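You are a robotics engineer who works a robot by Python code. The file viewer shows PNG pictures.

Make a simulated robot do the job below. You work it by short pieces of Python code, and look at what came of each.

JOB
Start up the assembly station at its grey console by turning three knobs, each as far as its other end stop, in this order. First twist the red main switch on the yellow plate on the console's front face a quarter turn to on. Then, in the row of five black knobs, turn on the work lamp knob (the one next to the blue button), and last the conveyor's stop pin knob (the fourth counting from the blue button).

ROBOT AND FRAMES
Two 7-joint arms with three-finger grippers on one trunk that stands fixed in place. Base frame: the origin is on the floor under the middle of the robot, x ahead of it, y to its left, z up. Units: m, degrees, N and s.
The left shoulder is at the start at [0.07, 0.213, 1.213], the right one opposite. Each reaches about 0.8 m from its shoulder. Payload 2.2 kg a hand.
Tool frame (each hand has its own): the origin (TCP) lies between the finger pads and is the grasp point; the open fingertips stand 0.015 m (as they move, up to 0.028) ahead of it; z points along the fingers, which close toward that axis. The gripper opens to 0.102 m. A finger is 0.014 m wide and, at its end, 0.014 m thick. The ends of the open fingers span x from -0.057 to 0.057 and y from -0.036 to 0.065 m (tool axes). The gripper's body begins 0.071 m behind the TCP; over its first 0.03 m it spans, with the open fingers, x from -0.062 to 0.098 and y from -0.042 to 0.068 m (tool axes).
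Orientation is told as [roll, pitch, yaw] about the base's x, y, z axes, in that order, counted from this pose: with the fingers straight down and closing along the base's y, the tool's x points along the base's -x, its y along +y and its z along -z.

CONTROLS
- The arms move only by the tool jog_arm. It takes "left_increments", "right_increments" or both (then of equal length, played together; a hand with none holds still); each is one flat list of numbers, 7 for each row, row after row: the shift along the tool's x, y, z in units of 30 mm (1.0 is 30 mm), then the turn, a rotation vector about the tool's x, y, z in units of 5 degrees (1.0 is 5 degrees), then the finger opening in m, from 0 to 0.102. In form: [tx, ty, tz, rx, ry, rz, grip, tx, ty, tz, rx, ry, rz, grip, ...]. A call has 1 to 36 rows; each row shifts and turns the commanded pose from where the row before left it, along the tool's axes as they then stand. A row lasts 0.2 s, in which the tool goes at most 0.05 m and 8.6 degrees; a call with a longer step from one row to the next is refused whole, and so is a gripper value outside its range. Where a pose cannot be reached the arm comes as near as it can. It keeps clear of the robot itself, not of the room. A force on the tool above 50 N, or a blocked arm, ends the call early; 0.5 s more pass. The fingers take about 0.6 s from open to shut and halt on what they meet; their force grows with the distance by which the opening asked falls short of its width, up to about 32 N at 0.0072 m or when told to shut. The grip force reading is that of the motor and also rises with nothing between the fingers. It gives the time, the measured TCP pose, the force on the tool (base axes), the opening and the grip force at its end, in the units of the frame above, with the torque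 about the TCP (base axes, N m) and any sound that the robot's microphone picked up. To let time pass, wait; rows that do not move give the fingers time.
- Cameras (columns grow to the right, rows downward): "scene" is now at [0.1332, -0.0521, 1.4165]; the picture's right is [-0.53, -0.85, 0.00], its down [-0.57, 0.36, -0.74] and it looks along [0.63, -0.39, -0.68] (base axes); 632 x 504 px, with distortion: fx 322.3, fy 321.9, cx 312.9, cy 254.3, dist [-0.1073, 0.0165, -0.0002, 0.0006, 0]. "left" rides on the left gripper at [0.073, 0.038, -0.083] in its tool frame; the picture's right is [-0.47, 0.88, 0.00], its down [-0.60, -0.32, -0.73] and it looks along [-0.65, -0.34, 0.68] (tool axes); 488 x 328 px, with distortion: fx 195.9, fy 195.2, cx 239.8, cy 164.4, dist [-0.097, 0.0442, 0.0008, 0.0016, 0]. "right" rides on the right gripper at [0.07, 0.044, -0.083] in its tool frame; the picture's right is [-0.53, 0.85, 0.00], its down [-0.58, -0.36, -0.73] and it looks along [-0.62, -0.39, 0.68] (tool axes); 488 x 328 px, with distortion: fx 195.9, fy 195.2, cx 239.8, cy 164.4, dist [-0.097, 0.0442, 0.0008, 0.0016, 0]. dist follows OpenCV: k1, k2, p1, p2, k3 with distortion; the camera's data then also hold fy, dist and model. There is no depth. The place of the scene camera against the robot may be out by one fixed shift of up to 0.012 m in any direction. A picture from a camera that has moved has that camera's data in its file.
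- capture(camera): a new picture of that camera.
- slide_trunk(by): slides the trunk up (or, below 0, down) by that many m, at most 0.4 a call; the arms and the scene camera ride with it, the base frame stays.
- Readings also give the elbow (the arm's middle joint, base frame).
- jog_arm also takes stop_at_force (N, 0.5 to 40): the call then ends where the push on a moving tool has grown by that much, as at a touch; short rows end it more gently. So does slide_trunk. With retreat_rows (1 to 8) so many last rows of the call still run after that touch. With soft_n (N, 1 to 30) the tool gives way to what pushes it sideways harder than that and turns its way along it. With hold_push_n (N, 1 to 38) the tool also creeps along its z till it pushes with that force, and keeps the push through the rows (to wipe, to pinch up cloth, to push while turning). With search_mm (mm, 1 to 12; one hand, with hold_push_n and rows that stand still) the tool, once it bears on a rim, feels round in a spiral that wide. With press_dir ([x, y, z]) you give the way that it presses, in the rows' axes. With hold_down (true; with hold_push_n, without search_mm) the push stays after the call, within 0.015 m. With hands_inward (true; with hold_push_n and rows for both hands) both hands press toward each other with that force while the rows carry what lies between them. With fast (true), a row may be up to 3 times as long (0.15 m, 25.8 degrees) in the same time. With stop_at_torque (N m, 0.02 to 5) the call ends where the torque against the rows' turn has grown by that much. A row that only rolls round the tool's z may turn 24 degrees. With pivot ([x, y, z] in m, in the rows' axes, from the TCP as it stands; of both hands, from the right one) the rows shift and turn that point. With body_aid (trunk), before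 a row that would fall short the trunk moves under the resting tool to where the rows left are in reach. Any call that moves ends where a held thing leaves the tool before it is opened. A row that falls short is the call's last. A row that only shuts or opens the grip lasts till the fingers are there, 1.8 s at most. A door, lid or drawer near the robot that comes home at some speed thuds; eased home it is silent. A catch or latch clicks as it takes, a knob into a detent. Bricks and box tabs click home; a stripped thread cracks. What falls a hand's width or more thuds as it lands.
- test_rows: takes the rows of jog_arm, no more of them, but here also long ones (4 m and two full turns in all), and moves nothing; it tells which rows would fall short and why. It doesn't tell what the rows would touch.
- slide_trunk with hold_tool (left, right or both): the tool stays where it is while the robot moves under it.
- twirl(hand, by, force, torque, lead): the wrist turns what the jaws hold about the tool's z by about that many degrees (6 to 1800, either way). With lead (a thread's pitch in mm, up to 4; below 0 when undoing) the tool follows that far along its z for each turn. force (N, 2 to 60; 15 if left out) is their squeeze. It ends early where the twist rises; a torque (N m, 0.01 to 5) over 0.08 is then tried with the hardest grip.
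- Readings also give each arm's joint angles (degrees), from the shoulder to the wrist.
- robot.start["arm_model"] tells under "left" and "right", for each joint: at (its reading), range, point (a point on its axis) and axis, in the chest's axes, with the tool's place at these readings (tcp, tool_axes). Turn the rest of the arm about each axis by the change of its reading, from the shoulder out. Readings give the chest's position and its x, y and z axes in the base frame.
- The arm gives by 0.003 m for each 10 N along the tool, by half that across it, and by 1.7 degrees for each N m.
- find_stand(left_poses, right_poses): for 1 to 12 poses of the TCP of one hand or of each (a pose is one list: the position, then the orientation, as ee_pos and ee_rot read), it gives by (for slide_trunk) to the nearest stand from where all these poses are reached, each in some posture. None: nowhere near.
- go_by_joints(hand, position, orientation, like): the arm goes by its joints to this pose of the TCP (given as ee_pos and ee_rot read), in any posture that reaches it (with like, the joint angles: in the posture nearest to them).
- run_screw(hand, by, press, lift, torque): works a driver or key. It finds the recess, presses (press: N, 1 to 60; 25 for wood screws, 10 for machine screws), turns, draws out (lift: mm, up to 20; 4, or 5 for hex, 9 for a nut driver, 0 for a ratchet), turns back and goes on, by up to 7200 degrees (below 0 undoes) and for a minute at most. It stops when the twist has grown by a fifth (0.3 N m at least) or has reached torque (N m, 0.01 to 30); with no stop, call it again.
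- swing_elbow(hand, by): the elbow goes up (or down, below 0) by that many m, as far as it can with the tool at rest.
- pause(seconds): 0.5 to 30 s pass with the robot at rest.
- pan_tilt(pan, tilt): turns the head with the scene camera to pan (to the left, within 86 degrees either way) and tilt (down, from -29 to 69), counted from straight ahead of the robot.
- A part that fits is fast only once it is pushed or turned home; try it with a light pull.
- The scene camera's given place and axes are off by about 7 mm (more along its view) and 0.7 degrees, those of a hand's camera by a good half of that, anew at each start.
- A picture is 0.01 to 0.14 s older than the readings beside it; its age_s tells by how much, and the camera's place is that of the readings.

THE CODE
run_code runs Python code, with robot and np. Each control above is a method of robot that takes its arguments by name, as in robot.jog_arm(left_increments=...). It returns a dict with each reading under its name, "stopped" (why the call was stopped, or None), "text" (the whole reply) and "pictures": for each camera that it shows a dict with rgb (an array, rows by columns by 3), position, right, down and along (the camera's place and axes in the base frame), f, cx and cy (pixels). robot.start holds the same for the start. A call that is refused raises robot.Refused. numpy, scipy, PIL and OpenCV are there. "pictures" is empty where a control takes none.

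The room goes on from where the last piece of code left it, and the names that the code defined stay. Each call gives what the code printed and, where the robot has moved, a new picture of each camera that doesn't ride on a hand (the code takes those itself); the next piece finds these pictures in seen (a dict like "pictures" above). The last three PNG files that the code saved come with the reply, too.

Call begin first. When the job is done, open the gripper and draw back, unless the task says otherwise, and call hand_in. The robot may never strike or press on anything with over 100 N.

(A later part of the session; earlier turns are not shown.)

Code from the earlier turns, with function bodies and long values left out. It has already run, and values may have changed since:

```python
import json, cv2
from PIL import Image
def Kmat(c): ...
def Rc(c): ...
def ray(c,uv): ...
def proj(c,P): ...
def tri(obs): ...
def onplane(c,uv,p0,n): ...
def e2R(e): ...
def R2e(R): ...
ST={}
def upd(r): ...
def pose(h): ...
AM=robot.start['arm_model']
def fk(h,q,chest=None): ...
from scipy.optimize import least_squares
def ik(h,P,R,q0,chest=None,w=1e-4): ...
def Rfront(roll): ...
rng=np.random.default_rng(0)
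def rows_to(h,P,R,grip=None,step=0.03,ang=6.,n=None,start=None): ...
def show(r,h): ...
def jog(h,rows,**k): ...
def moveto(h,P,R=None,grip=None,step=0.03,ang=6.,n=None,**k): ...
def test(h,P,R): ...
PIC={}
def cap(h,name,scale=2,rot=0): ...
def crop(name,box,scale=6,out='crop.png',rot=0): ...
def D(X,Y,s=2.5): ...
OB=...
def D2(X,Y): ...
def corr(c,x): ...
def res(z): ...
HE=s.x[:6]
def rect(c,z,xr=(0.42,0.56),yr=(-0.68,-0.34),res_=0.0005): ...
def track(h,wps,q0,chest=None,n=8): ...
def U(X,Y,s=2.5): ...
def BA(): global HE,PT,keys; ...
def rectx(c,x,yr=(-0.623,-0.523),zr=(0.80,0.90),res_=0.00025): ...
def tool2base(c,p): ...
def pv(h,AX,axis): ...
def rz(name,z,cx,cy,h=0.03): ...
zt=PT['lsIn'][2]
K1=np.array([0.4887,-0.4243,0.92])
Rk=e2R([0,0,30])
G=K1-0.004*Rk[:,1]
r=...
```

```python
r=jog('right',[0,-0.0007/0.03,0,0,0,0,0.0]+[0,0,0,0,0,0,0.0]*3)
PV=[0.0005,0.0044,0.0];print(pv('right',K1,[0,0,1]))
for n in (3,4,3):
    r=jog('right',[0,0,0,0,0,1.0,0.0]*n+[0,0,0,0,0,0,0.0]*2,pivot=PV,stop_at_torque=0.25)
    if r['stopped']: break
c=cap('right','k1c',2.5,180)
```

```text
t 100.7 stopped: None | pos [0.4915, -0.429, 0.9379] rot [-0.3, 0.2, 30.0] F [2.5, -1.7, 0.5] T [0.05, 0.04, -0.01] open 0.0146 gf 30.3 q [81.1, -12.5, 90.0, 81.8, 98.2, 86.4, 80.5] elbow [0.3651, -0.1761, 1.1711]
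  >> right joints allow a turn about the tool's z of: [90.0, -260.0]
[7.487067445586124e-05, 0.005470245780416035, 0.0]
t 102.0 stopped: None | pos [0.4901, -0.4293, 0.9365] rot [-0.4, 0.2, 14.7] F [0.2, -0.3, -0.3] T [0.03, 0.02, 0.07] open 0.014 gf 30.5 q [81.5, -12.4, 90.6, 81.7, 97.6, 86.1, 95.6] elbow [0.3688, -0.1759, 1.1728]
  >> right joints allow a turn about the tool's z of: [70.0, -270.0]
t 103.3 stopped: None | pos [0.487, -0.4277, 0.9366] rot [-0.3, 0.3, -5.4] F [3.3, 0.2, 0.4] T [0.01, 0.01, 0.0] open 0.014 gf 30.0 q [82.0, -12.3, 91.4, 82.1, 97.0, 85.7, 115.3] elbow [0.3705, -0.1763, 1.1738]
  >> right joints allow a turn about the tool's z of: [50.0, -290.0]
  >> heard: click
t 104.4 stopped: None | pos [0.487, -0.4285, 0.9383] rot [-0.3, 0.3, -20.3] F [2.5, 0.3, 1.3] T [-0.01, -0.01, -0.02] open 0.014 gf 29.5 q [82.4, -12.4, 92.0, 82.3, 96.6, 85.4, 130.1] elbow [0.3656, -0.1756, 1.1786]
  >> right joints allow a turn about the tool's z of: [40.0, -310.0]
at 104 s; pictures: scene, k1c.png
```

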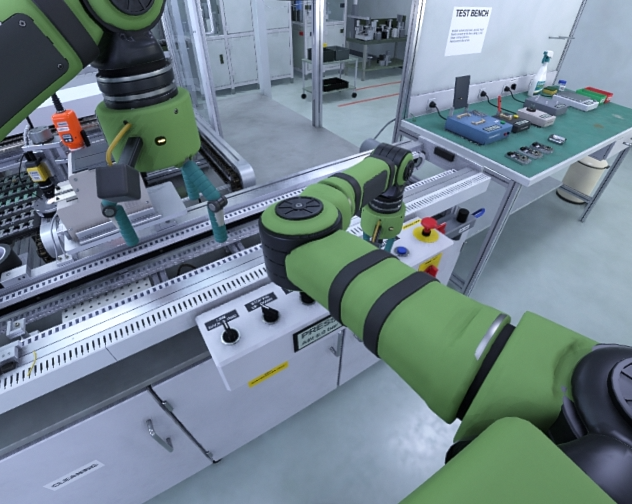

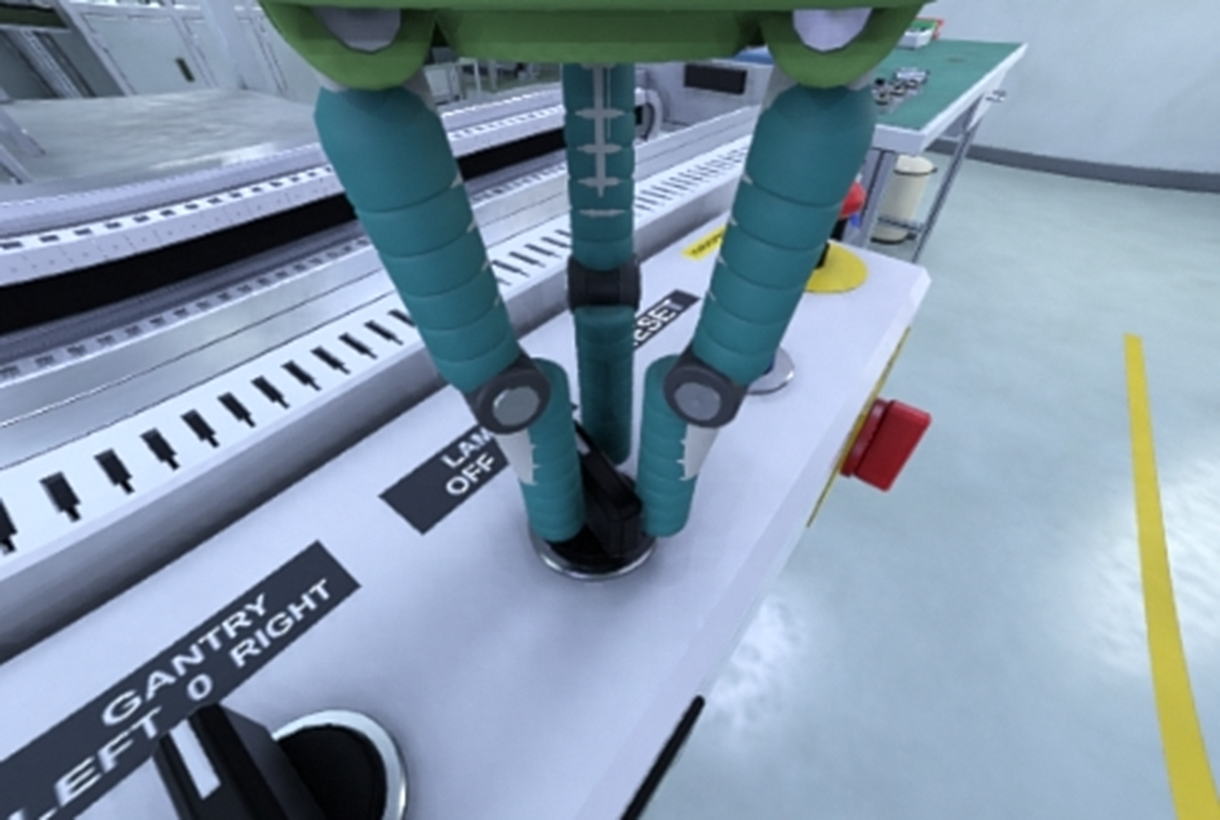

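```python
for i in range(10):
    r=jog('right',[0,0,0,0,0,0.2,0.0]*2+[0,0,0,0,0,0,0.0]*3,pivot=PV,stop_at_torque=0.22)
    if r['stopped'] or r['right_ft_torque'][2]>0.18: break
c=cap('right','k1d',2.5,180)
```

```text
t 105.4 stopped: None | pos [0.4869, -0.4285, 0.9383] rot [-0.2, 0.1, -22.5] F [2.1, 0.6, 0.8] T [0.01, 0.0, -0.03] open 0.014 gf 29.7 q [82.5, -12.4, 92.1, 82.4, 96.6, 85.4, 132.1] elbow [0.3656, -0.1756, 1.1786]
  >> right joints allow a turn about the tool's z of: [40.0, -320.0]
t 106.5 stopped: None | pos [0.4868, -0.4284, 0.9383] rot [-0.1, 0.1, -24.5] F [3.4, 0.9, 0.9] T [-0.02, 0.02, -0.07] open 0.014 gf 29.9 q [82.5, -12.4, 92.1, 82.4, 96.6, 85.4, 134.1] elbow [0.3656, -0.1756, 1.1786]
  >> right joints allow a turn about the tool's z of: [30.0, -310.0]
t 107.6 stopped: None | pos [0.4867, -0.4283, 0.9383] rot [-0.1, 0.2, -26.2] F [2.7, 0.4, 1.4] T [0.2, -0.09, -0.06] open 0.014 gf 29.6 q [82.6, -12.4, 92.2, 82.4, 96.5, 85.3, 135.9] elbow [0.3682, -0.1747, 1.1763]
  >> right joints allow a turn about the tool's z of: [30.0, -310.0]
t 108.7 stopped: None | pos [0.4866, -0.4282, 0.9382] rot [-0.2, 0.3, -28.3] F [1.8, 2.1, 0.5] T [0.22, -0.11, -0.02] open 0.014 gf 30.5 q [82.6, -12.4, 92.3, 82.3, 96.5, 85.3, 138.0] elbow [0.3666, -0.1753, 1.1755]
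  >> right joints allow a turn about the tool's z of: [30.0, -320.0]
t 110.2 stopped: None | pos [0.4865, -0.4281, 0.9383] rot [-0.2, 0.1, -30.0] F [3.5, 1.4, -0.4] T [0.2, -0.09, 0.15] open 0.014 gf 29.9 q [82.6, -12.5, 92.3, 82.5, 96.4, 85.2, 139.6] elbow [0.3689, -0.1767, 1.1771]
  >> right joints allow a turn about the tool's z of: [30.0, -320.0]
t 111.2 stopped: stopped in row 3 (right hand): the torque grew by the amount asked; the commanded pose is now the measured one | pos [0.487, -0.4277, 0.939] rot [-0.1, 0.1, -30.4] F [1.5, 1.0, 0.4] T [0.0, 0.0, 0.14] open 0.014 gf 29.4 q [82.7, -12.4, 92.4, 82.4, 96.4, 85.2, 140.0] elbow [0.3656, -0.1763, 1.1801]
  >> right joints allow a turn about the tool's z of: [30.0, -320.0]
  >> stopped in row 3 (right hand): the torque grew by the amount asked; the commanded pose is now the measured one
at 111 s; pictures: scene, k1d.png
```

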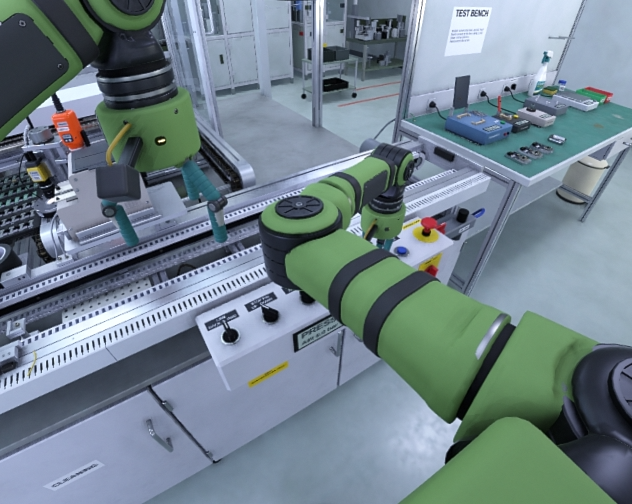

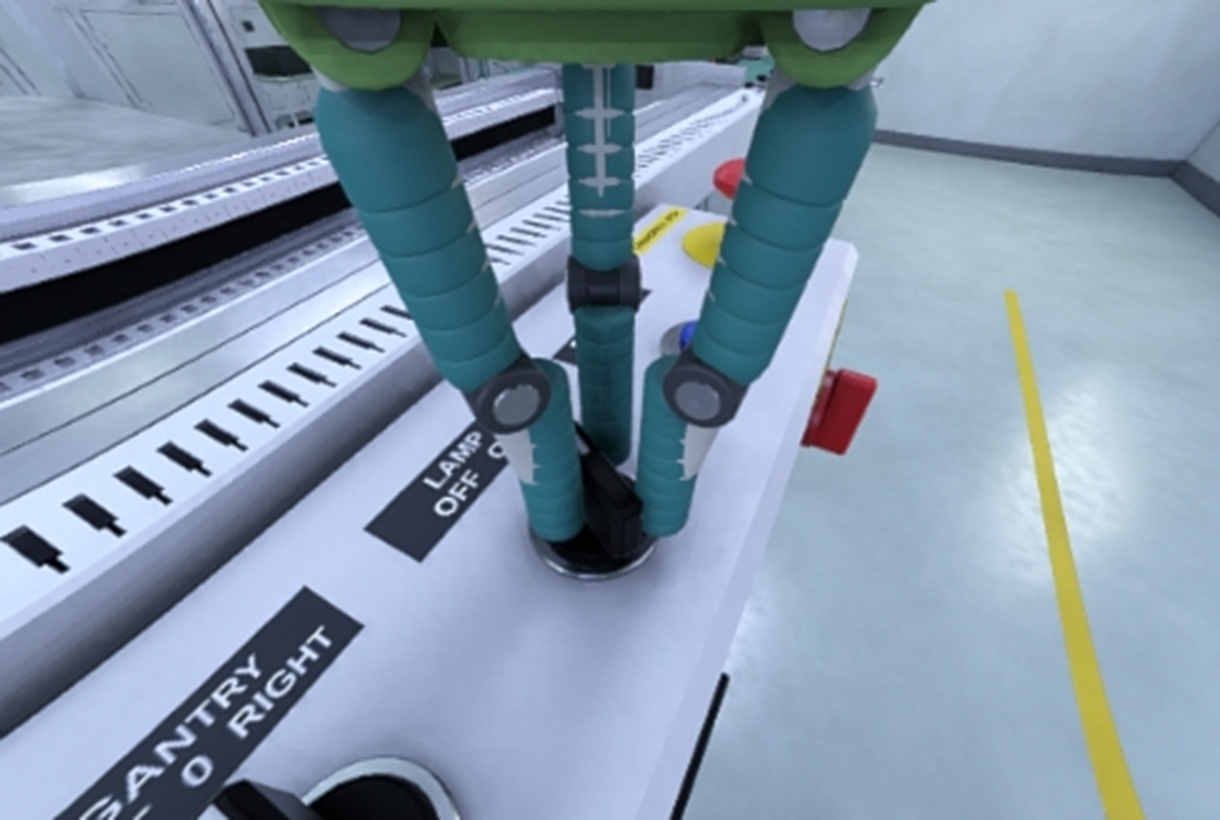

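```python
r=jog('right',[0,0,0,0,0,0,0.04]*3)
p,R=pose('right')
r=moveto('right',p+[0,0,0.06],R,step=0.012)
r=moveto('right',[0.488,-0.424,1.0],e2R([0,0,30]));c=cap('right','r16',2.5,180)
Image.fromarray(rz('r16',0.9267,0.488,-0.424)).resize((600,600)).save('rect.png')
r=moveto('right',[0.46,-0.45,1.08],e2R([0,0,30]))
r=moveto('right',[0.27,-0.64,1.08],e2R([0,0,30]),grip=0.1)
```

```text
t 112.2 stopped: None | pos [0.4869, -0.4278, 0.939] rot [-0.1, 0.1, -30.4] F [0.0, 0.1, 0.1] T [0.01, 0.02, -0.02] open 0.0379 gf 0.1 q [82.7, -12.4, 92.4, 82.3, 96.4, 85.2, 140.0] elbow [0.3656, -0.1763, 1.1801]
  >> right joints allow a turn about the tool's z of: [30.0, -320.0]
t 113.8 stopped: None | pos [0.488, -0.4279, 0.998] rot [-0.1, 0.1, -30.4] F [-0.3, -0.5, 0.5] T [-0.01, -0.02, 0.01] open 0.0379 gf 0.1 q [88.3, -12.9, 88.7, 84.1, 91.6, 90.8, 139.2] elbow [0.3675, -0.1741, 1.2076]
  >> right joints allow a turn about the tool's z of: [30.0, -310.0]
t 116.5 stopped: None | pos [0.4874, -0.4254, 1.0003] rot [-0.1, 0.1, 30.0] F [0.1, 0.0, 0.1] T [0.05, -0.03, -0.01] open 0.0379 gf 0.0 q [87.9, -13.7, 87.9, 84.8, 92.0, 91.3, 78.9] elbow [0.3704, -0.1698, 1.2073]
  >> right joints allow a turn about the tool's z of: [90.0, -250.0]
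t 117.7 stopped: None | pos [0.4597, -0.4486, 1.0793] rot [-0.1, 0.1, 30.0] F [-0.1, -0.3, -0.2] T [0.01, 0.01, -0.03] open 0.0379 gf 0.1 q [95.3, -10.4, 82.7, 86.7, 85.1, 98.4, 73.0] elbow [0.3699, -0.1864, 1.2508]
  >> right joints allow a turn about the tool's z of: [100.0, -280.0]
t 120.1 stopped: None | pos [0.2701, -0.6413, 1.0807] rot [0.1, -0.2, 30.0] F [0.8, -0.2, 1.2] T [-0.02, 0.03, 0.0] open 0.0978 gf 0.1 q [99.3, 25.7, 81.6, 80.9, 82.5, 95.9, 42.4] elbow [0.327, -0.371, 1.2623]
  >> right joints allow a turn about the tool's z of: [130.0, -220.0]
at 120 s; pictures: scene, r16.png, rect.png
```

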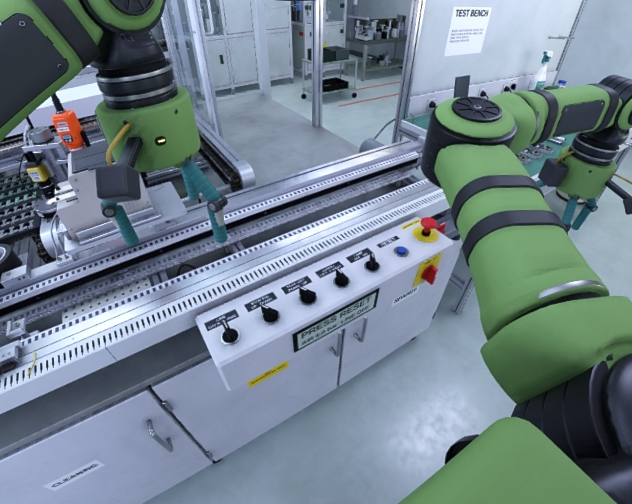

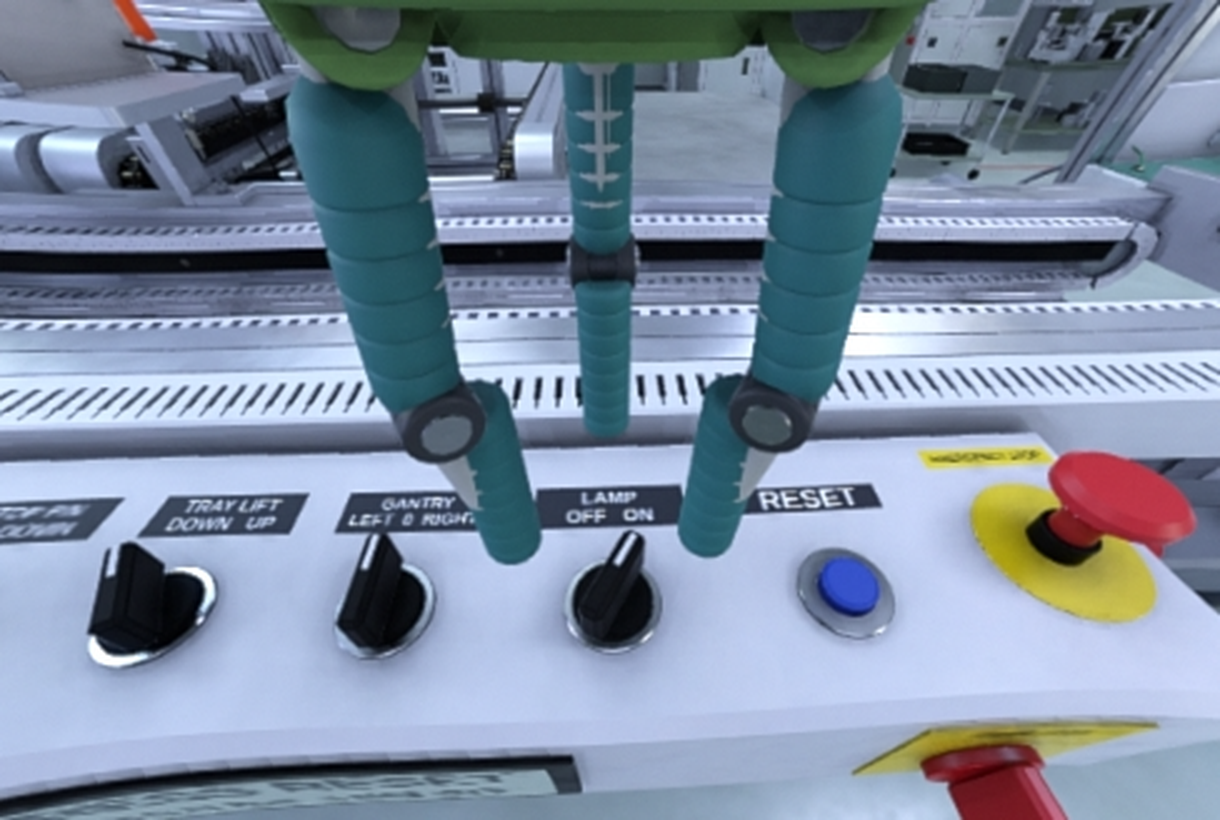

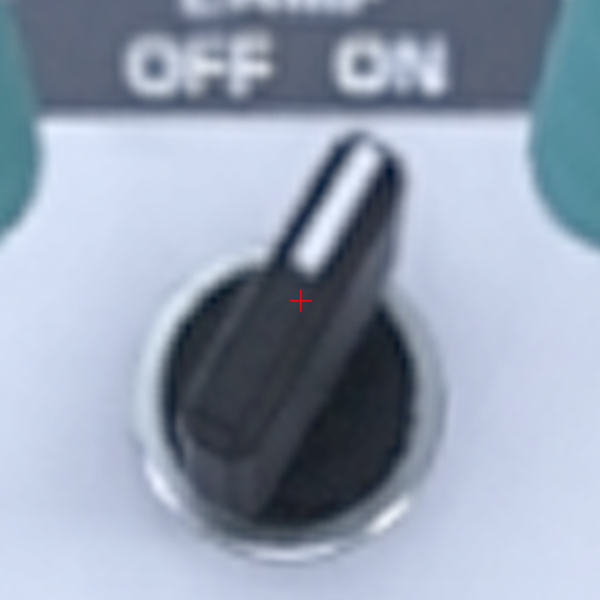

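```python
test('left',[0.488,-0.158,1.0],e2R([0,0,30]))
r=moveto('left',[0.488,-0.158,1.06],e2R([0,0,30]),grip=0.04)
r=moveto('left',[0.488,-0.158,0.997],e2R([0,0,-30]));c=cap('left','l2',2.5,180)
r=moveto('left',[0.488,-0.158,0.997],e2R([0,0,120]));c=cap('left','l3',2.5,180)
r=moveto('left',[0.488,-0.158,0.997],e2R([0,0,30]));c=cap('left','l1',2.5,180)
```

```text
every row is in reach
t 121.9 stopped: None | pos [0.4881, -0.1587, 1.0588] rot [-0.2, 0.1, 29.8] F [0.2, 0.3, 1.0] T [-0.01, 0.01, -0.01] open 0.0373 gf 0.0 q [96.4, -21.1, -87.6, 42.2, 93.9, -94.4, 93.3] elbow [0.3408, 0.0771, 1.2478]
  >> left joints allow a turn about the tool's z of: [260.0, -80.0]
t 124.4 stopped: None | pos [0.4874, -0.1585, 0.9977] rot [0.2, 0.0, -29.9] F [0.3, -0.4, 1.4] T [-0.01, 0.03, 0.04] open 0.0377 gf 0.3 q [89.5, -20.4, -90.7, 44.4, 89.9, -89.4, 34.8] elbow [0.3417, 0.0805, 1.2172]
  >> left joints allow a turn about the tool's z of: [200.0, -130.0]
t 130.1 stopped: None | pos [0.4881, -0.1556, 1.0001] rot [0.4, 0.1, 112.8] F [0.3, 0.2, 0.1] T [0.01, 0.0, 0.0] open 0.0372 gf 0.1 q [104.0, -23.5, -120.8, 44.7, 126.4, -75.5, 172.5] elbow [0.3321, 0.068, 1.2637]
  >> left hand out of reach, approached as far as the arm can: row 25 (row 25: joint 2, 7 at its end (1 is at the shoulder); short by 0.001 m and 5.0 degrees)
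  >> left joints allow a turn about the tool's z of: [350.0, 0.0]
t 133.3 stopped: None | pos [0.4892, -0.1584, 0.9942] rot [-0.1, 0.0, 30.1] F [-0.2, 0.1, -0.2] T [0.01, -0.01, -0.03] open 0.0372 gf 0.0 q [98.4, -21.8, -109.6, 44.2, 112.0, -80.1, 92.8] elbow [0.3407, 0.0765, 1.2433]
  >> left joints allow a turn about the tool's z of: [260.0, -80.0]
at 133 s; pictures: scene, l2.png, l3.png, l1.png
```

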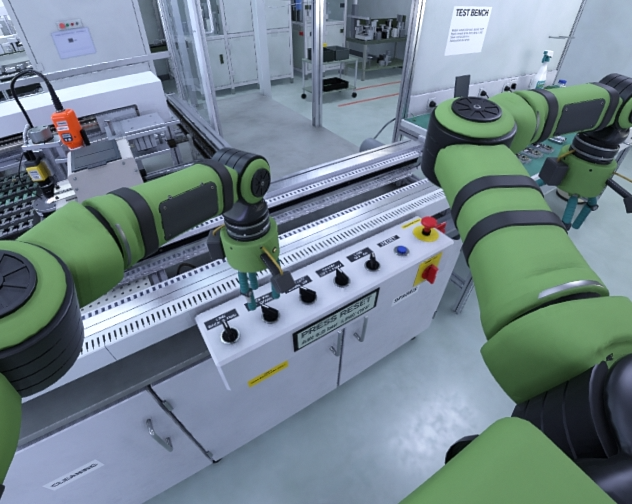

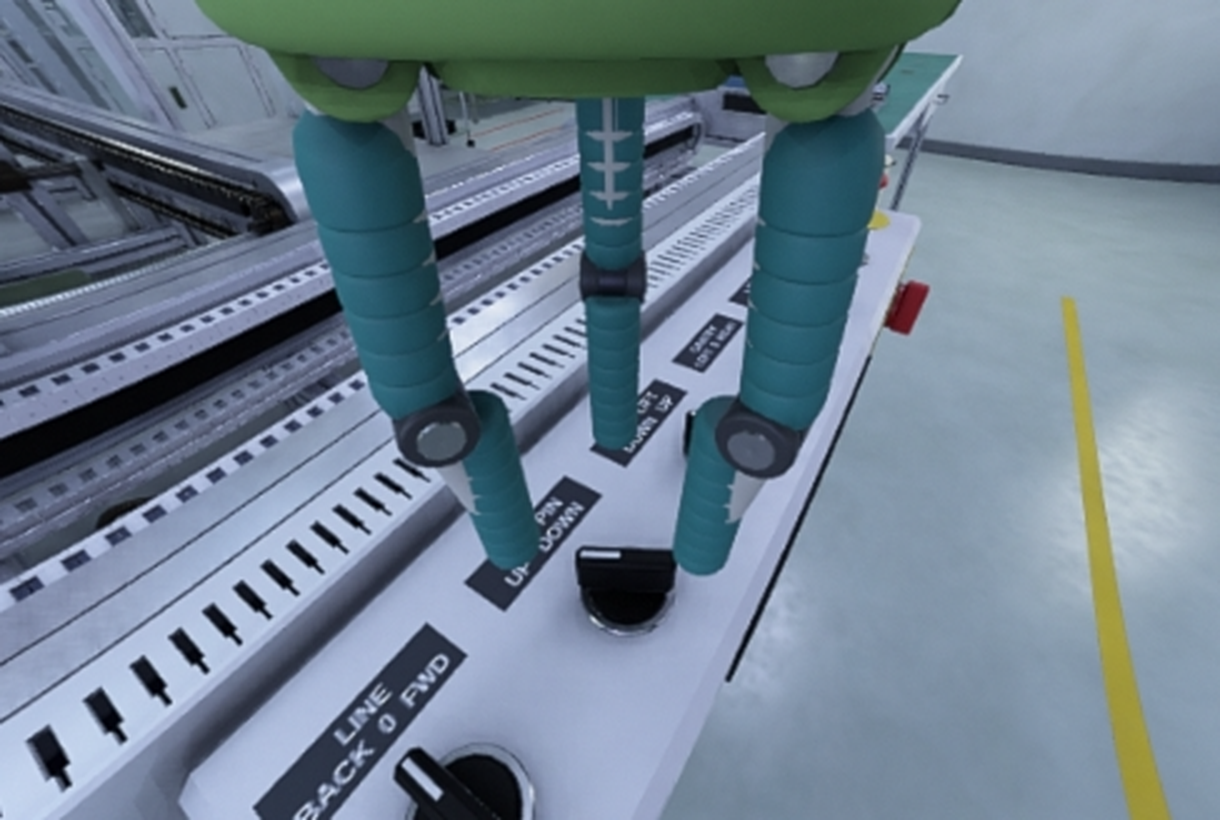

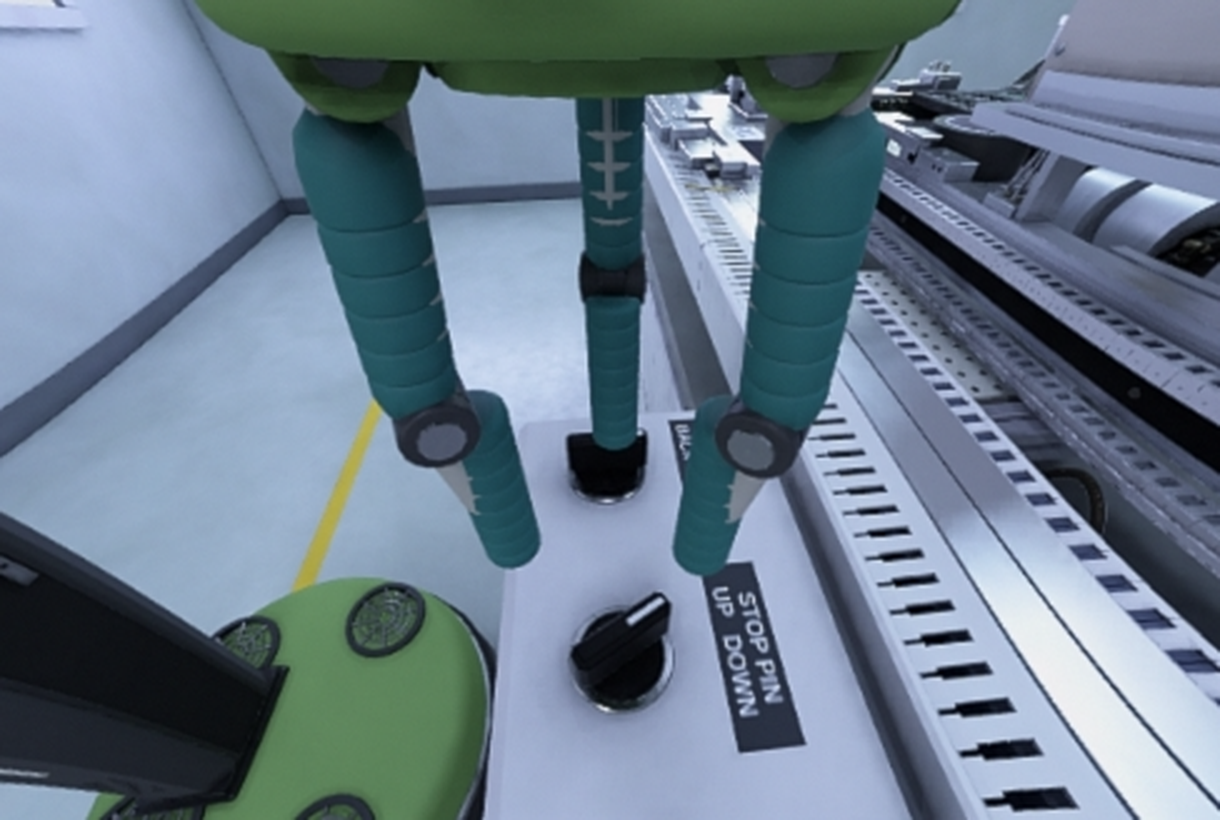

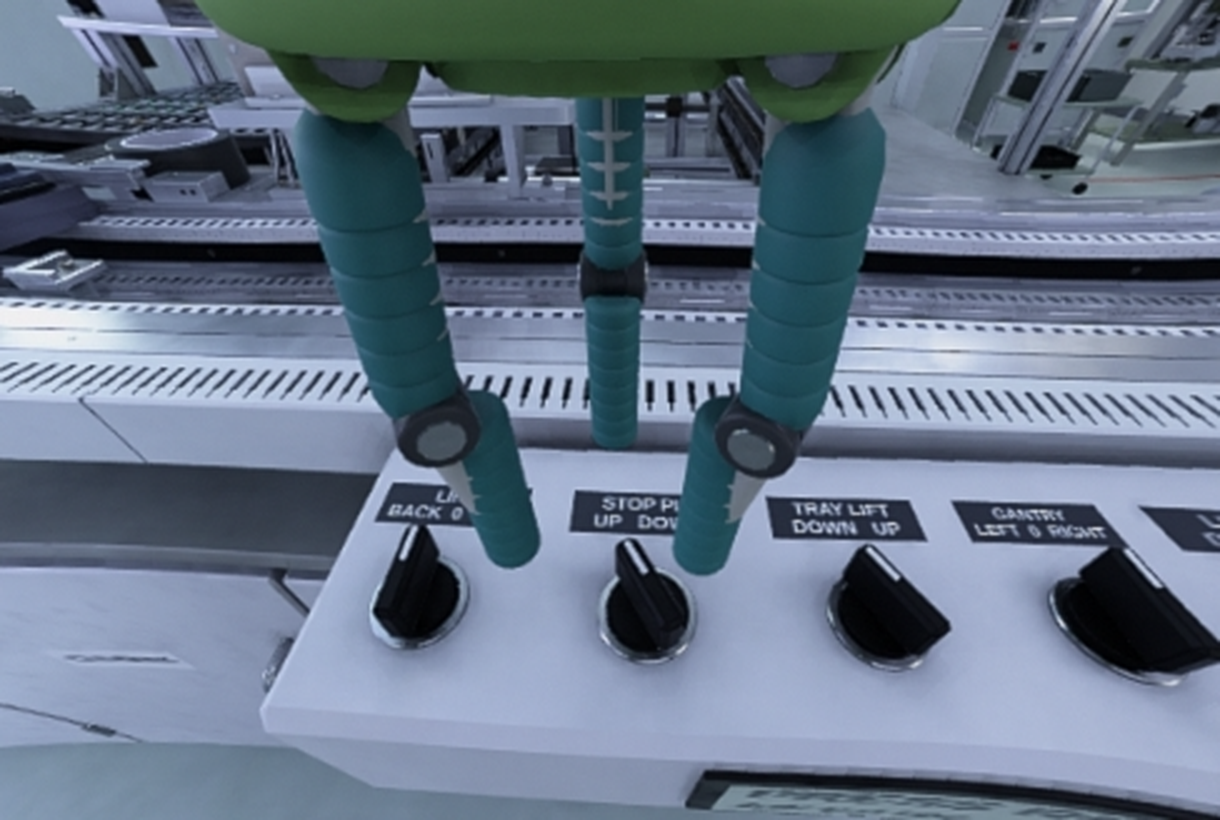

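```python
OL={
'ring4':({'l1':D(648,615),'l2':D(627,592),'l3':D(623,660)},0.901),
'sOut':({'l1':D(630,544),'l2':D(580,554),'l3':D(660,600)},0.9267),
'sIn':({'l1':D(646,572),'l2':D(621,555),'l3':D(628,623)},0.9267),
'spTL':({'l1':D(574,490),'l2':D(464,582),'l3':D(752,562)},0.901),
'spBL':({'l1':D(569,531),'l2':D(505,611)},0.901),
'spTR':({'l2':D(565,476),'l3':D(806,744)},0.901),
'spBR':({'l2':D(602,494),'l3':D(738,752)},0.901),
'tlTR':({'l1':D(909,500),'l2':D(656,379)},0.901),
'tlBR':({'l1':D(928,542),'l2':D(687,391)},0.901),
'tlBL':({'l1':D(773,538),'l2':D(624,466)},0.901),
'lnBL':({'l1':D(374,522),'l3':D(668,420)},0.901),
'gaTR':({'l1':D(1095,504),'l2':D(717,314)},0.901),
'gaTL':({'l1':D(951,501),'l2':D(671,361)},0.901),
'dispTL':({'l1':D(704,770),'l2':D(729,683)},0.887),
}
kl=list(OL)
P0=np.array([tri([(PIC[n],uv) for n,uv in OL[k][0].items()])[0] for k in kl])
def resL(z):
    x=z[:6];P=z[6:].reshape(-1,3);cs={n:corr(PIC[n],x) for n in('l1','l2','l3')};o=[]
    for k,p in zip(kl,P):
        for n,uv in OL[k][0].items(): o+=list(proj(cs[n],p)[0]-uv)
        o.append((p[2]-OL[k][1])/0.002*0.5)
    return np.r_[o,x[:3]/0.004*0.5,x[3:]/0.007*0.5]
s=least_squares(resL,np.r_[np.zeros(6),P0.ravel()],loss='soft_l1',f_scale=0.7,x_scale=0.001)
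HL=s.x[:6];print(np.std(s.fun),HL[:3],np.degrees(HL[3:]))
PL=dict(zip(kl,s.x[6:].reshape(-1,3)))
for k,p in PL.items(): print(k,p)
def rzl(name,z,cx,cy,h=0.03): 
    im=rect(corr(PIC[name],HL),z,(cx-h,cx+h),(cy-h,cy+h),0.00015)[:400,:400].copy()
    im=(255*(im/255.)**0.6).astype(np.uint8)
    cv2.drawMarker(im,(200,200),(255,0,0),cv2.MARKER_CROSS,14,1);return im
cx,cy=PL['ring4'][:2]
Image.fromarray(np.vstack([np.hstack([rzl(n,z,cx,cy) for n in['l1','l2','l3']]) for z in (0.9267,0.902)])).save('rect.png')
```

```text
2.011477749289532 [-0.0031  0.0023  0.0032] [-0.3586  0.1517  0.2619]
ring4 [ 0.4903 -0.1699  0.8994]
sOut [ 0.5035 -0.1618  0.927 ]
sIn [ 0.4922 -0.1683  0.9275]
spTL [ 0.5455 -0.1377  0.9016]
spBL [ 0.5241 -0.1377  0.9016]
spTR [ 0.5452 -0.2025  0.9012]
spBR [ 0.5234 -0.2023  0.9022]
tlTR [ 0.5434 -0.2867  0.9018]
tlBR [ 0.5233 -0.2876  0.9004]
tlBL [ 0.524  -0.2219  0.901 ]
lnBL [ 0.5246 -0.053   0.901 ]
gaTR [ 0.5433 -0.3719  0.9013]
gaTL [ 0.5439 -0.3066  0.9013]
dispTL [ 0.4496 -0.1923  0.854 ]
at 133 s; pictures: rect.png
```

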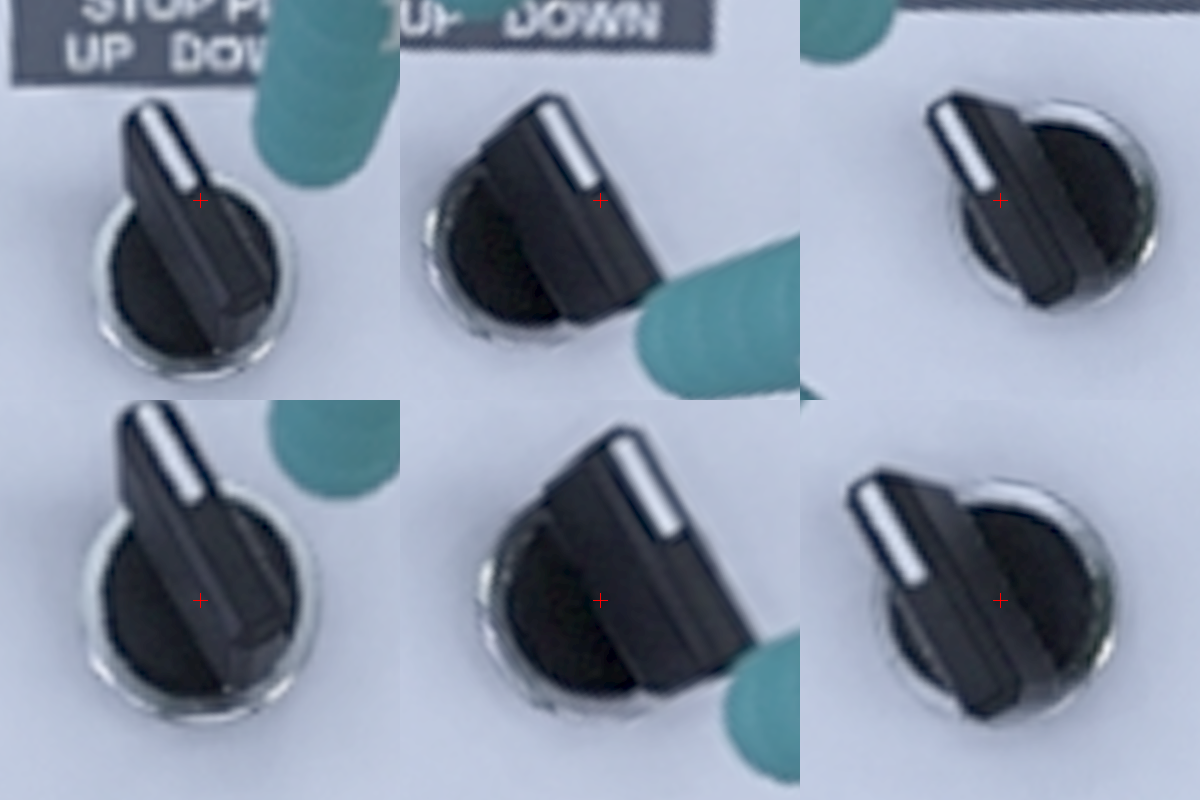

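```python
K4=np.array([0.4895,-0.1695,0.92]);Rk=e2R([0,0,30])
G=K4-0.0045*Rk[:,1]
ra=rows_to('left',[G[0],G[1],0.9385],Rk)+[0,0,0,0,0,1,0.04]*14
t=robot.test_rows(left_increments=ra)['text'];print(t)
if 'every row is in reach' in t:
    r=moveto('left',[G[0],G[1],0.99],Rk,step=0.01)
    r=moveto('left',[G[0],G[1],0.965],Rk,step=0.01)
    c=cap('left','k4a',2.5,180)
    print(G)
```

```text
left hand would fall short: row 2 (row 2: joint 2 at its end (1 is at the shoulder); short by 0.024 m and 0.0 degrees; no clear posture reaches the last pose from here; it does with the tool turned by [1.0, -15.0, 0.0] degrees about the base axes; with body_aid the robot looks for a place from which the rows are in reach)
at 133 s; pictures: scene
```

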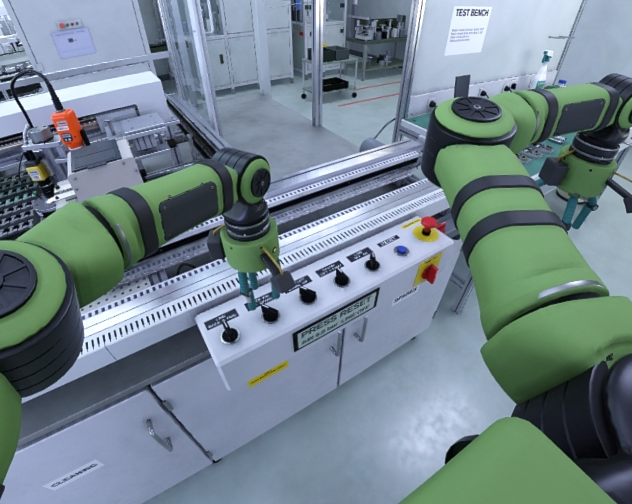

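```python
Pg=np.array([G[0],G[1],0.9385])
for h in ['left','right']:
    rg=np.array(AM[h]['range']);print(h)
    out=[]
    for i in range(24):
        q,e=ik(h,Pg,Rk,rng.uniform(rg[:,0],rg[:,1]))
        if e<1e-3: out.append((np.min(np.minimum(q-rg[:,0],rg[:,1]-q)),q))
    for m,q in sorted(out,key=lambda a:-a[0])[:10]: print(round(m),q.round(0),fk(h,q)[2][3].round(3))
print(robot.find_stand(right_poses=[[float(v) for v in Pg]+[0,0,30],[float(v) for v in Pg]+[0,0,-32]])['text'])
print(robot.find_stand(left_poses=[[float(v) for v in Pg]+[0,0,30],[float(v) for v in Pg]+[0,0,-32]])['text'])
```

```text
left
right
38 [  95.   39. -109.   97.   92.  -74.   27.] [ 0.321 -0.382  1.229]
18 [ 100.   37. -116.   97.  -84.   69. -154.] [ 0.324 -0.375  1.248]
0 [  49.   28.  -41.   97.   54. -115.   14.] [ 0.29  -0.338  1.05 ]
0 [  49.   28.  -41.   97.   54. -115.   14.] [ 0.29  -0.338  1.05 ]
0 [ 119.   23. -147.   97.  -60.   47. -162.] [ 0.33  -0.316  1.331]
by: -0.4
by: None
at 133 s; pictures: scene
```

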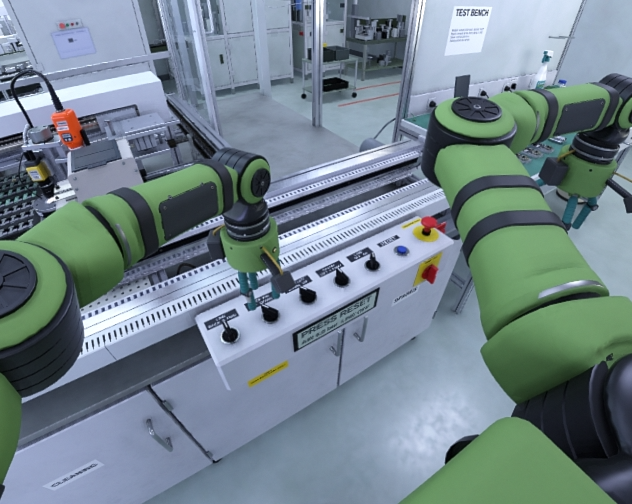

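```python
r=moveto('left',[0.47,-0.12,1.10],e2R([0,0,20]))
r=moveto('left',[0.40,0.12,1.17],e2R([0,0,10]),grip=0.1)
print(robot.find_stand(right_poses=[[float(v) for v in Pg]+[0,0,30],[float(v) for v in Pg]+[0,0,-32]])['text'])
qA=np.array(ST['right_joint angles'])
qB,e=ik('right',np.array([0.44,-0.25,1.10]),Rk,[100,45,-100,95,85,-85,27],w=3e-3);print(qB.round(0),e)
qM=(qA+qB)/2;qM[0]=88;qM[1]=45
path=[qA+(qM-qA)*t for t in np.linspace(0,1,5)]+[qM+(qB-qM)*t for t in np.linspace(0,1,5)[1:]]
for q in path:
    p,R,pts=fk('right',q);print(q.round(0),p.round(3),R[:,2].round(2),pts[3].round(3),pts[5].round(3))
track('right',[([G[0],G[1],1.0],Rk),(Pg,Rk),(Pg,e2R([0,0,-33]))],qB)
r=upd(robot.pan_tilt(pan=-35,tilt=-5));c=cap('scene','up',1.5)
r=upd(robot.pan_tilt(pan=-25,tilt=42))
```

```text
t 134.8 stopped: None | pos [0.4701, -0.1204, 1.1006] rot [0.1, -0.2, 20.0] F [-0.1, 0.2, 0.1] T [-0.02, 0.04, -0.01] open 0.0378 gf 0.1 q [112.0, -11.0, -103.4, 60.7, 117.3, -86.2, 88.2] elbow [0.3373, 0.1254, 1.3204]
  >> left joints allow a turn about the tool's z of: [260.0, -90.0]
t 137.2 stopped: None | pos [0.3999, 0.1219, 1.1706] rot [0.1, 0.2, 9.9] F [0.0, -0.2, 0.6] T [-0.01, -0.01, -0.02] open 0.0981 gf 0.1 q [124.9, 37.4, -99.8, 109.4, 119.9, -92.3, 80.1] elbow [0.2843, 0.3725, 1.3601]
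  >> left joints allow a turn about the tool's z of: [260.0, -120.0]
by: 0.0
[108.  57. -94. 109. 103. -97.  23.] 1.9851843792167448e-05
[99. 26. 81. 81. 83. 96. 42.] [ 0.27  -0.642  1.08 ] [ 0.  0. -1.] [ 0.326 -0.37   1.262] [ 0.27  -0.643  1.294]
[96. 31. 59. 84. 85. 72. 40.] [ 0.153 -0.754  1.24 ] [-0.35 -0.62 -0.7 ] [ 0.315 -0.389  1.259] [ 0.228 -0.62   1.389]
[94. 35. 38. 88. 88. 48. 38.] [ 0.1   -0.736  1.48 ] [-0.59 -0.81  0.05] [ 0.305 -0.403  1.254] [ 0.225 -0.563  1.469]
[91. 40. 16. 92. 90. 24. 35.] [ 0.167 -0.586  1.68 ] [-0.44 -0.47  0.77] [ 0.296 -0.415  1.247] [ 0.26  -0.486  1.516]
[88. 45. -6. 95. 93. -1. 33.] [ 0.334 -0.375  1.726] [0.06 0.15 0.99] [ 0.287 -0.425  1.238] [ 0.322 -0.406  1.515]
[ 93.  48. -28.  99.  95. -25.  30.] [ 0.452 -0.191  1.634] [0.44 0.66 0.61] [ 0.281 -0.429  1.253] [ 0.358 -0.331  1.504]
[ 98.  51. -50. 102.  98. -49.  28.] [ 0.525 -0.109  1.441] [ 0.61  0.79 -0.09] [ 0.273 -0.435  1.264] [ 0.394 -0.277  1.46 ]
[103.  54. -72. 106. 100. -73.  25.] [ 0.52  -0.143  1.235] [ 0.45  0.5  -0.74] [ 0.263 -0.442  1.27 ] [ 0.424 -0.25   1.394]
[108.  57. -94. 109. 103. -97.  23.] [ 0.44 -0.25  1.1 ] [ 0. -0. -1.] [ 0.25  -0.452  1.273] [ 0.44  -0.25   1.313]
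[np.float64(0.49174999999999996), np.float64(-0.17339711431702998), 1.0] [ 96.  41. -99.  98.  94. -84.  27.] 0.0 elbow [ 0.3164 -0.3901  1.2386] wrist [ 0.4918 -0.1734  1.2135]
[ 0.4917 -0.1734  0.9385] [  90.   40. -102.   97.   88.  -78.   27.] 0.0 elbow [ 0.3199 -0.3863  1.2106] wrist [ 0.4918 -0.1734  1.152 ]
[ 0.4917 -0.1734  0.9385] [  90.   40. -102.   97.   88.  -78.   90.] 0.0 elbow [ 0.3197 -0.3866  1.2092] wrist [ 0.4917 -0.1734  1.152 ]
at 140 s; pictures: scene, up.png
```

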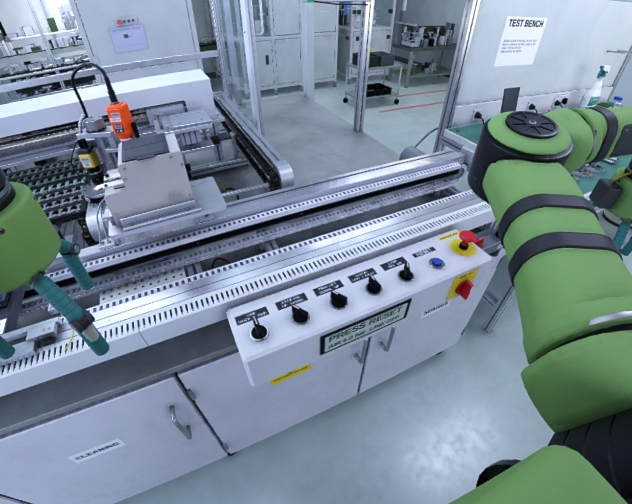

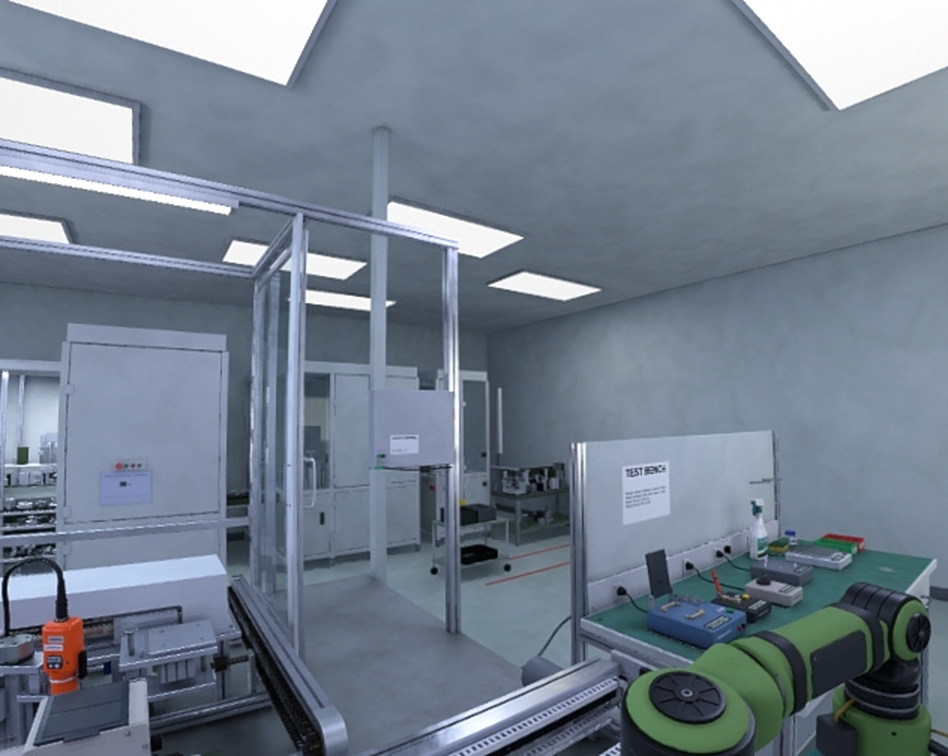

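```python
r=moveto('left',[0.38,0.24,1.17],e2R([0,0,10]))
r=jog('right',[0,0,0,0,0,0,0.04]*2)
for i in (2,4,6,8):
    q=path[i];p,R,_=fk('right',q)
    try:
        r=upd(robot.go_by_joints(hand='right',position=[float(v) for v in p],orientation=[float(v) for v in R2e(R)],like=[float(v) for v in q]));show(r,'right')
    except robot.Refused as e:
        print('refused',i,e);break
    if r['stopped'] or np.abs(np.array(r['right_joint angles'])-q)[:4].max()>25: print('posture differs');break
```

```text
t 141.7 stopped: None | pos [0.3801, 0.2398, 1.1701] rot [-0.1, 0.1, 9.9] F [-0.6, 0.2, -0.1] T [-0.01, 0.0, 0.0] open 0.0981 gf 0.0 q [126.9, 59.1, -100.7, 116.7, 116.5, -100.4, 68.2] elbow [0.2185, 0.4582, 1.3205]
  >> left joints allow a turn about the tool's z of: [240.0, -120.0]
t 142.6 stopped: None | pos [0.2703, -0.641, 1.0817] rot [0.0, -0.1, 30.0] F [0.5, 0.9, 0.1] T [0.02, 0.02, 0.0] open 0.0384 gf 0.1 q [99.1, 25.6, 81.5, 81.0, 82.7, 95.9, 42.4] elbow [0.3265, -0.3705, 1.2632]
  >> right joints allow a turn about the tool's z of: [130.0, -220.0]
t 144.9 stopped: None | pos [0.0976, -0.7363, 1.4807] rot [-94.3, 52.6, -39.3] F [0.1, 0.2, -0.1] T [0.03, -0.01, 0.01] open 0.0384 gf 0.0 q [108.2, 22.4, 50.9, 87.7, 62.1, 28.8, 45.6] elbow [0.3197, -0.3506, 1.3204]
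t 148.1 stopped: None | pos [0.3328, -0.3757, 1.7245] rot [178.3, -9.0, -99.0] F [0.3, -0.5, -0.5] T [-0.01, -0.04, -0.01] open 0.0384 gf 0.1 q [97.3, 61.1, -31.0, 94.7, 96.8, 17.9, 44.3] elbow [0.2229, -0.4712, 1.2612]
t 150.2 stopped: None | pos [0.5243, -0.1084, 1.4397] rot [74.6, -69.9, -23.4] F [0.3, 0.1, -0.1] T [-0.02, -0.03, 0.0] open 0.0384 gf 0.0 q [103.9, 53.9, -59.2, 102.2, 102.4, -43.8, 26.0] elbow [0.2572, -0.442, 1.28]
t 152.1 stopped: None | pos [0.4397, -0.2476, 1.1008] rot [0.0, -0.1, 30.0] F [0.2, -0.1, 0.8] T [0.05, -0.03, -0.01] open 0.0384 gf 0.1 q [109.1, 56.9, -95.3, 109.2, 103.3, -96.6, 22.6] elbow [0.2482, -0.4499, 1.273]
at 152 s; pictures: scene
```

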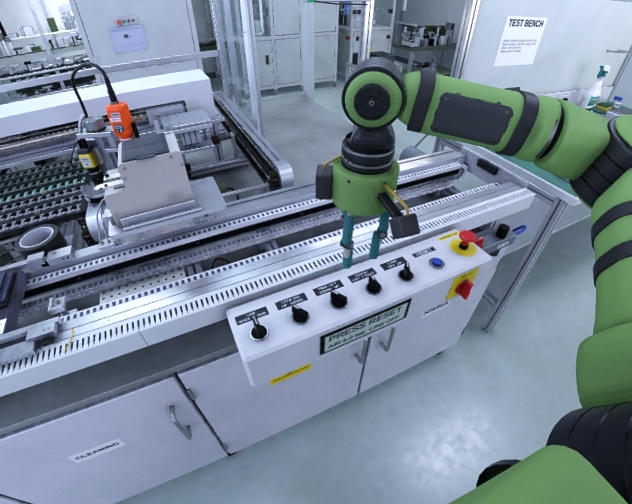

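```python
r=moveto('right',[G[0],G[1],1.03],Rk)
r=moveto('right',[G[0],G[1],0.975],Rk,step=0.012)
c=cap('right','r17',2.5,180)
Image.fromarray(np.hstack([rz('r17',z,K4[0],K4[1]) for z in (0.9267,0.902)])).save('rect.png')
print(robot.test_rows(right_increments=rows_to('right',Pg,Rk)+[0,0,0,0,0,1,0.04]*14)['text'])
```

```text
t 153.5 stopped: None | pos [0.4895, -0.1753, 1.0291] rot [-0.1, 0.1, 30.1] F [-0.5, -0.8, 0.8] T [0.02, -0.03, -0.03] open 0.0384 gf 0.0 q [100.0, 41.0, -99.0, 98.2, 97.1, -86.7, 26.4] elbow [0.3127, -0.3926, 1.2556]
  >> right joints allow a turn about the tool's z of: [160.0, -190.0]
t 154.9 stopped: None | pos [0.4944, -0.1722, 0.9759] rot [-0.1, -0.1, 30.0] F [-0.6, 0.0, 0.0] T [-0.01, 0.0, 0.01] open 0.0384 gf 0.1 q [94.4, 40.1, -101.9, 97.4, 92.1, -80.6, 26.9] elbow [0.3187, -0.3834, 1.2321]
  >> right joints allow a turn about the tool's z of: [140.0, -190.0]
every row is in reach
at 155 s; pictures: scene, r17.png, rect.png
```

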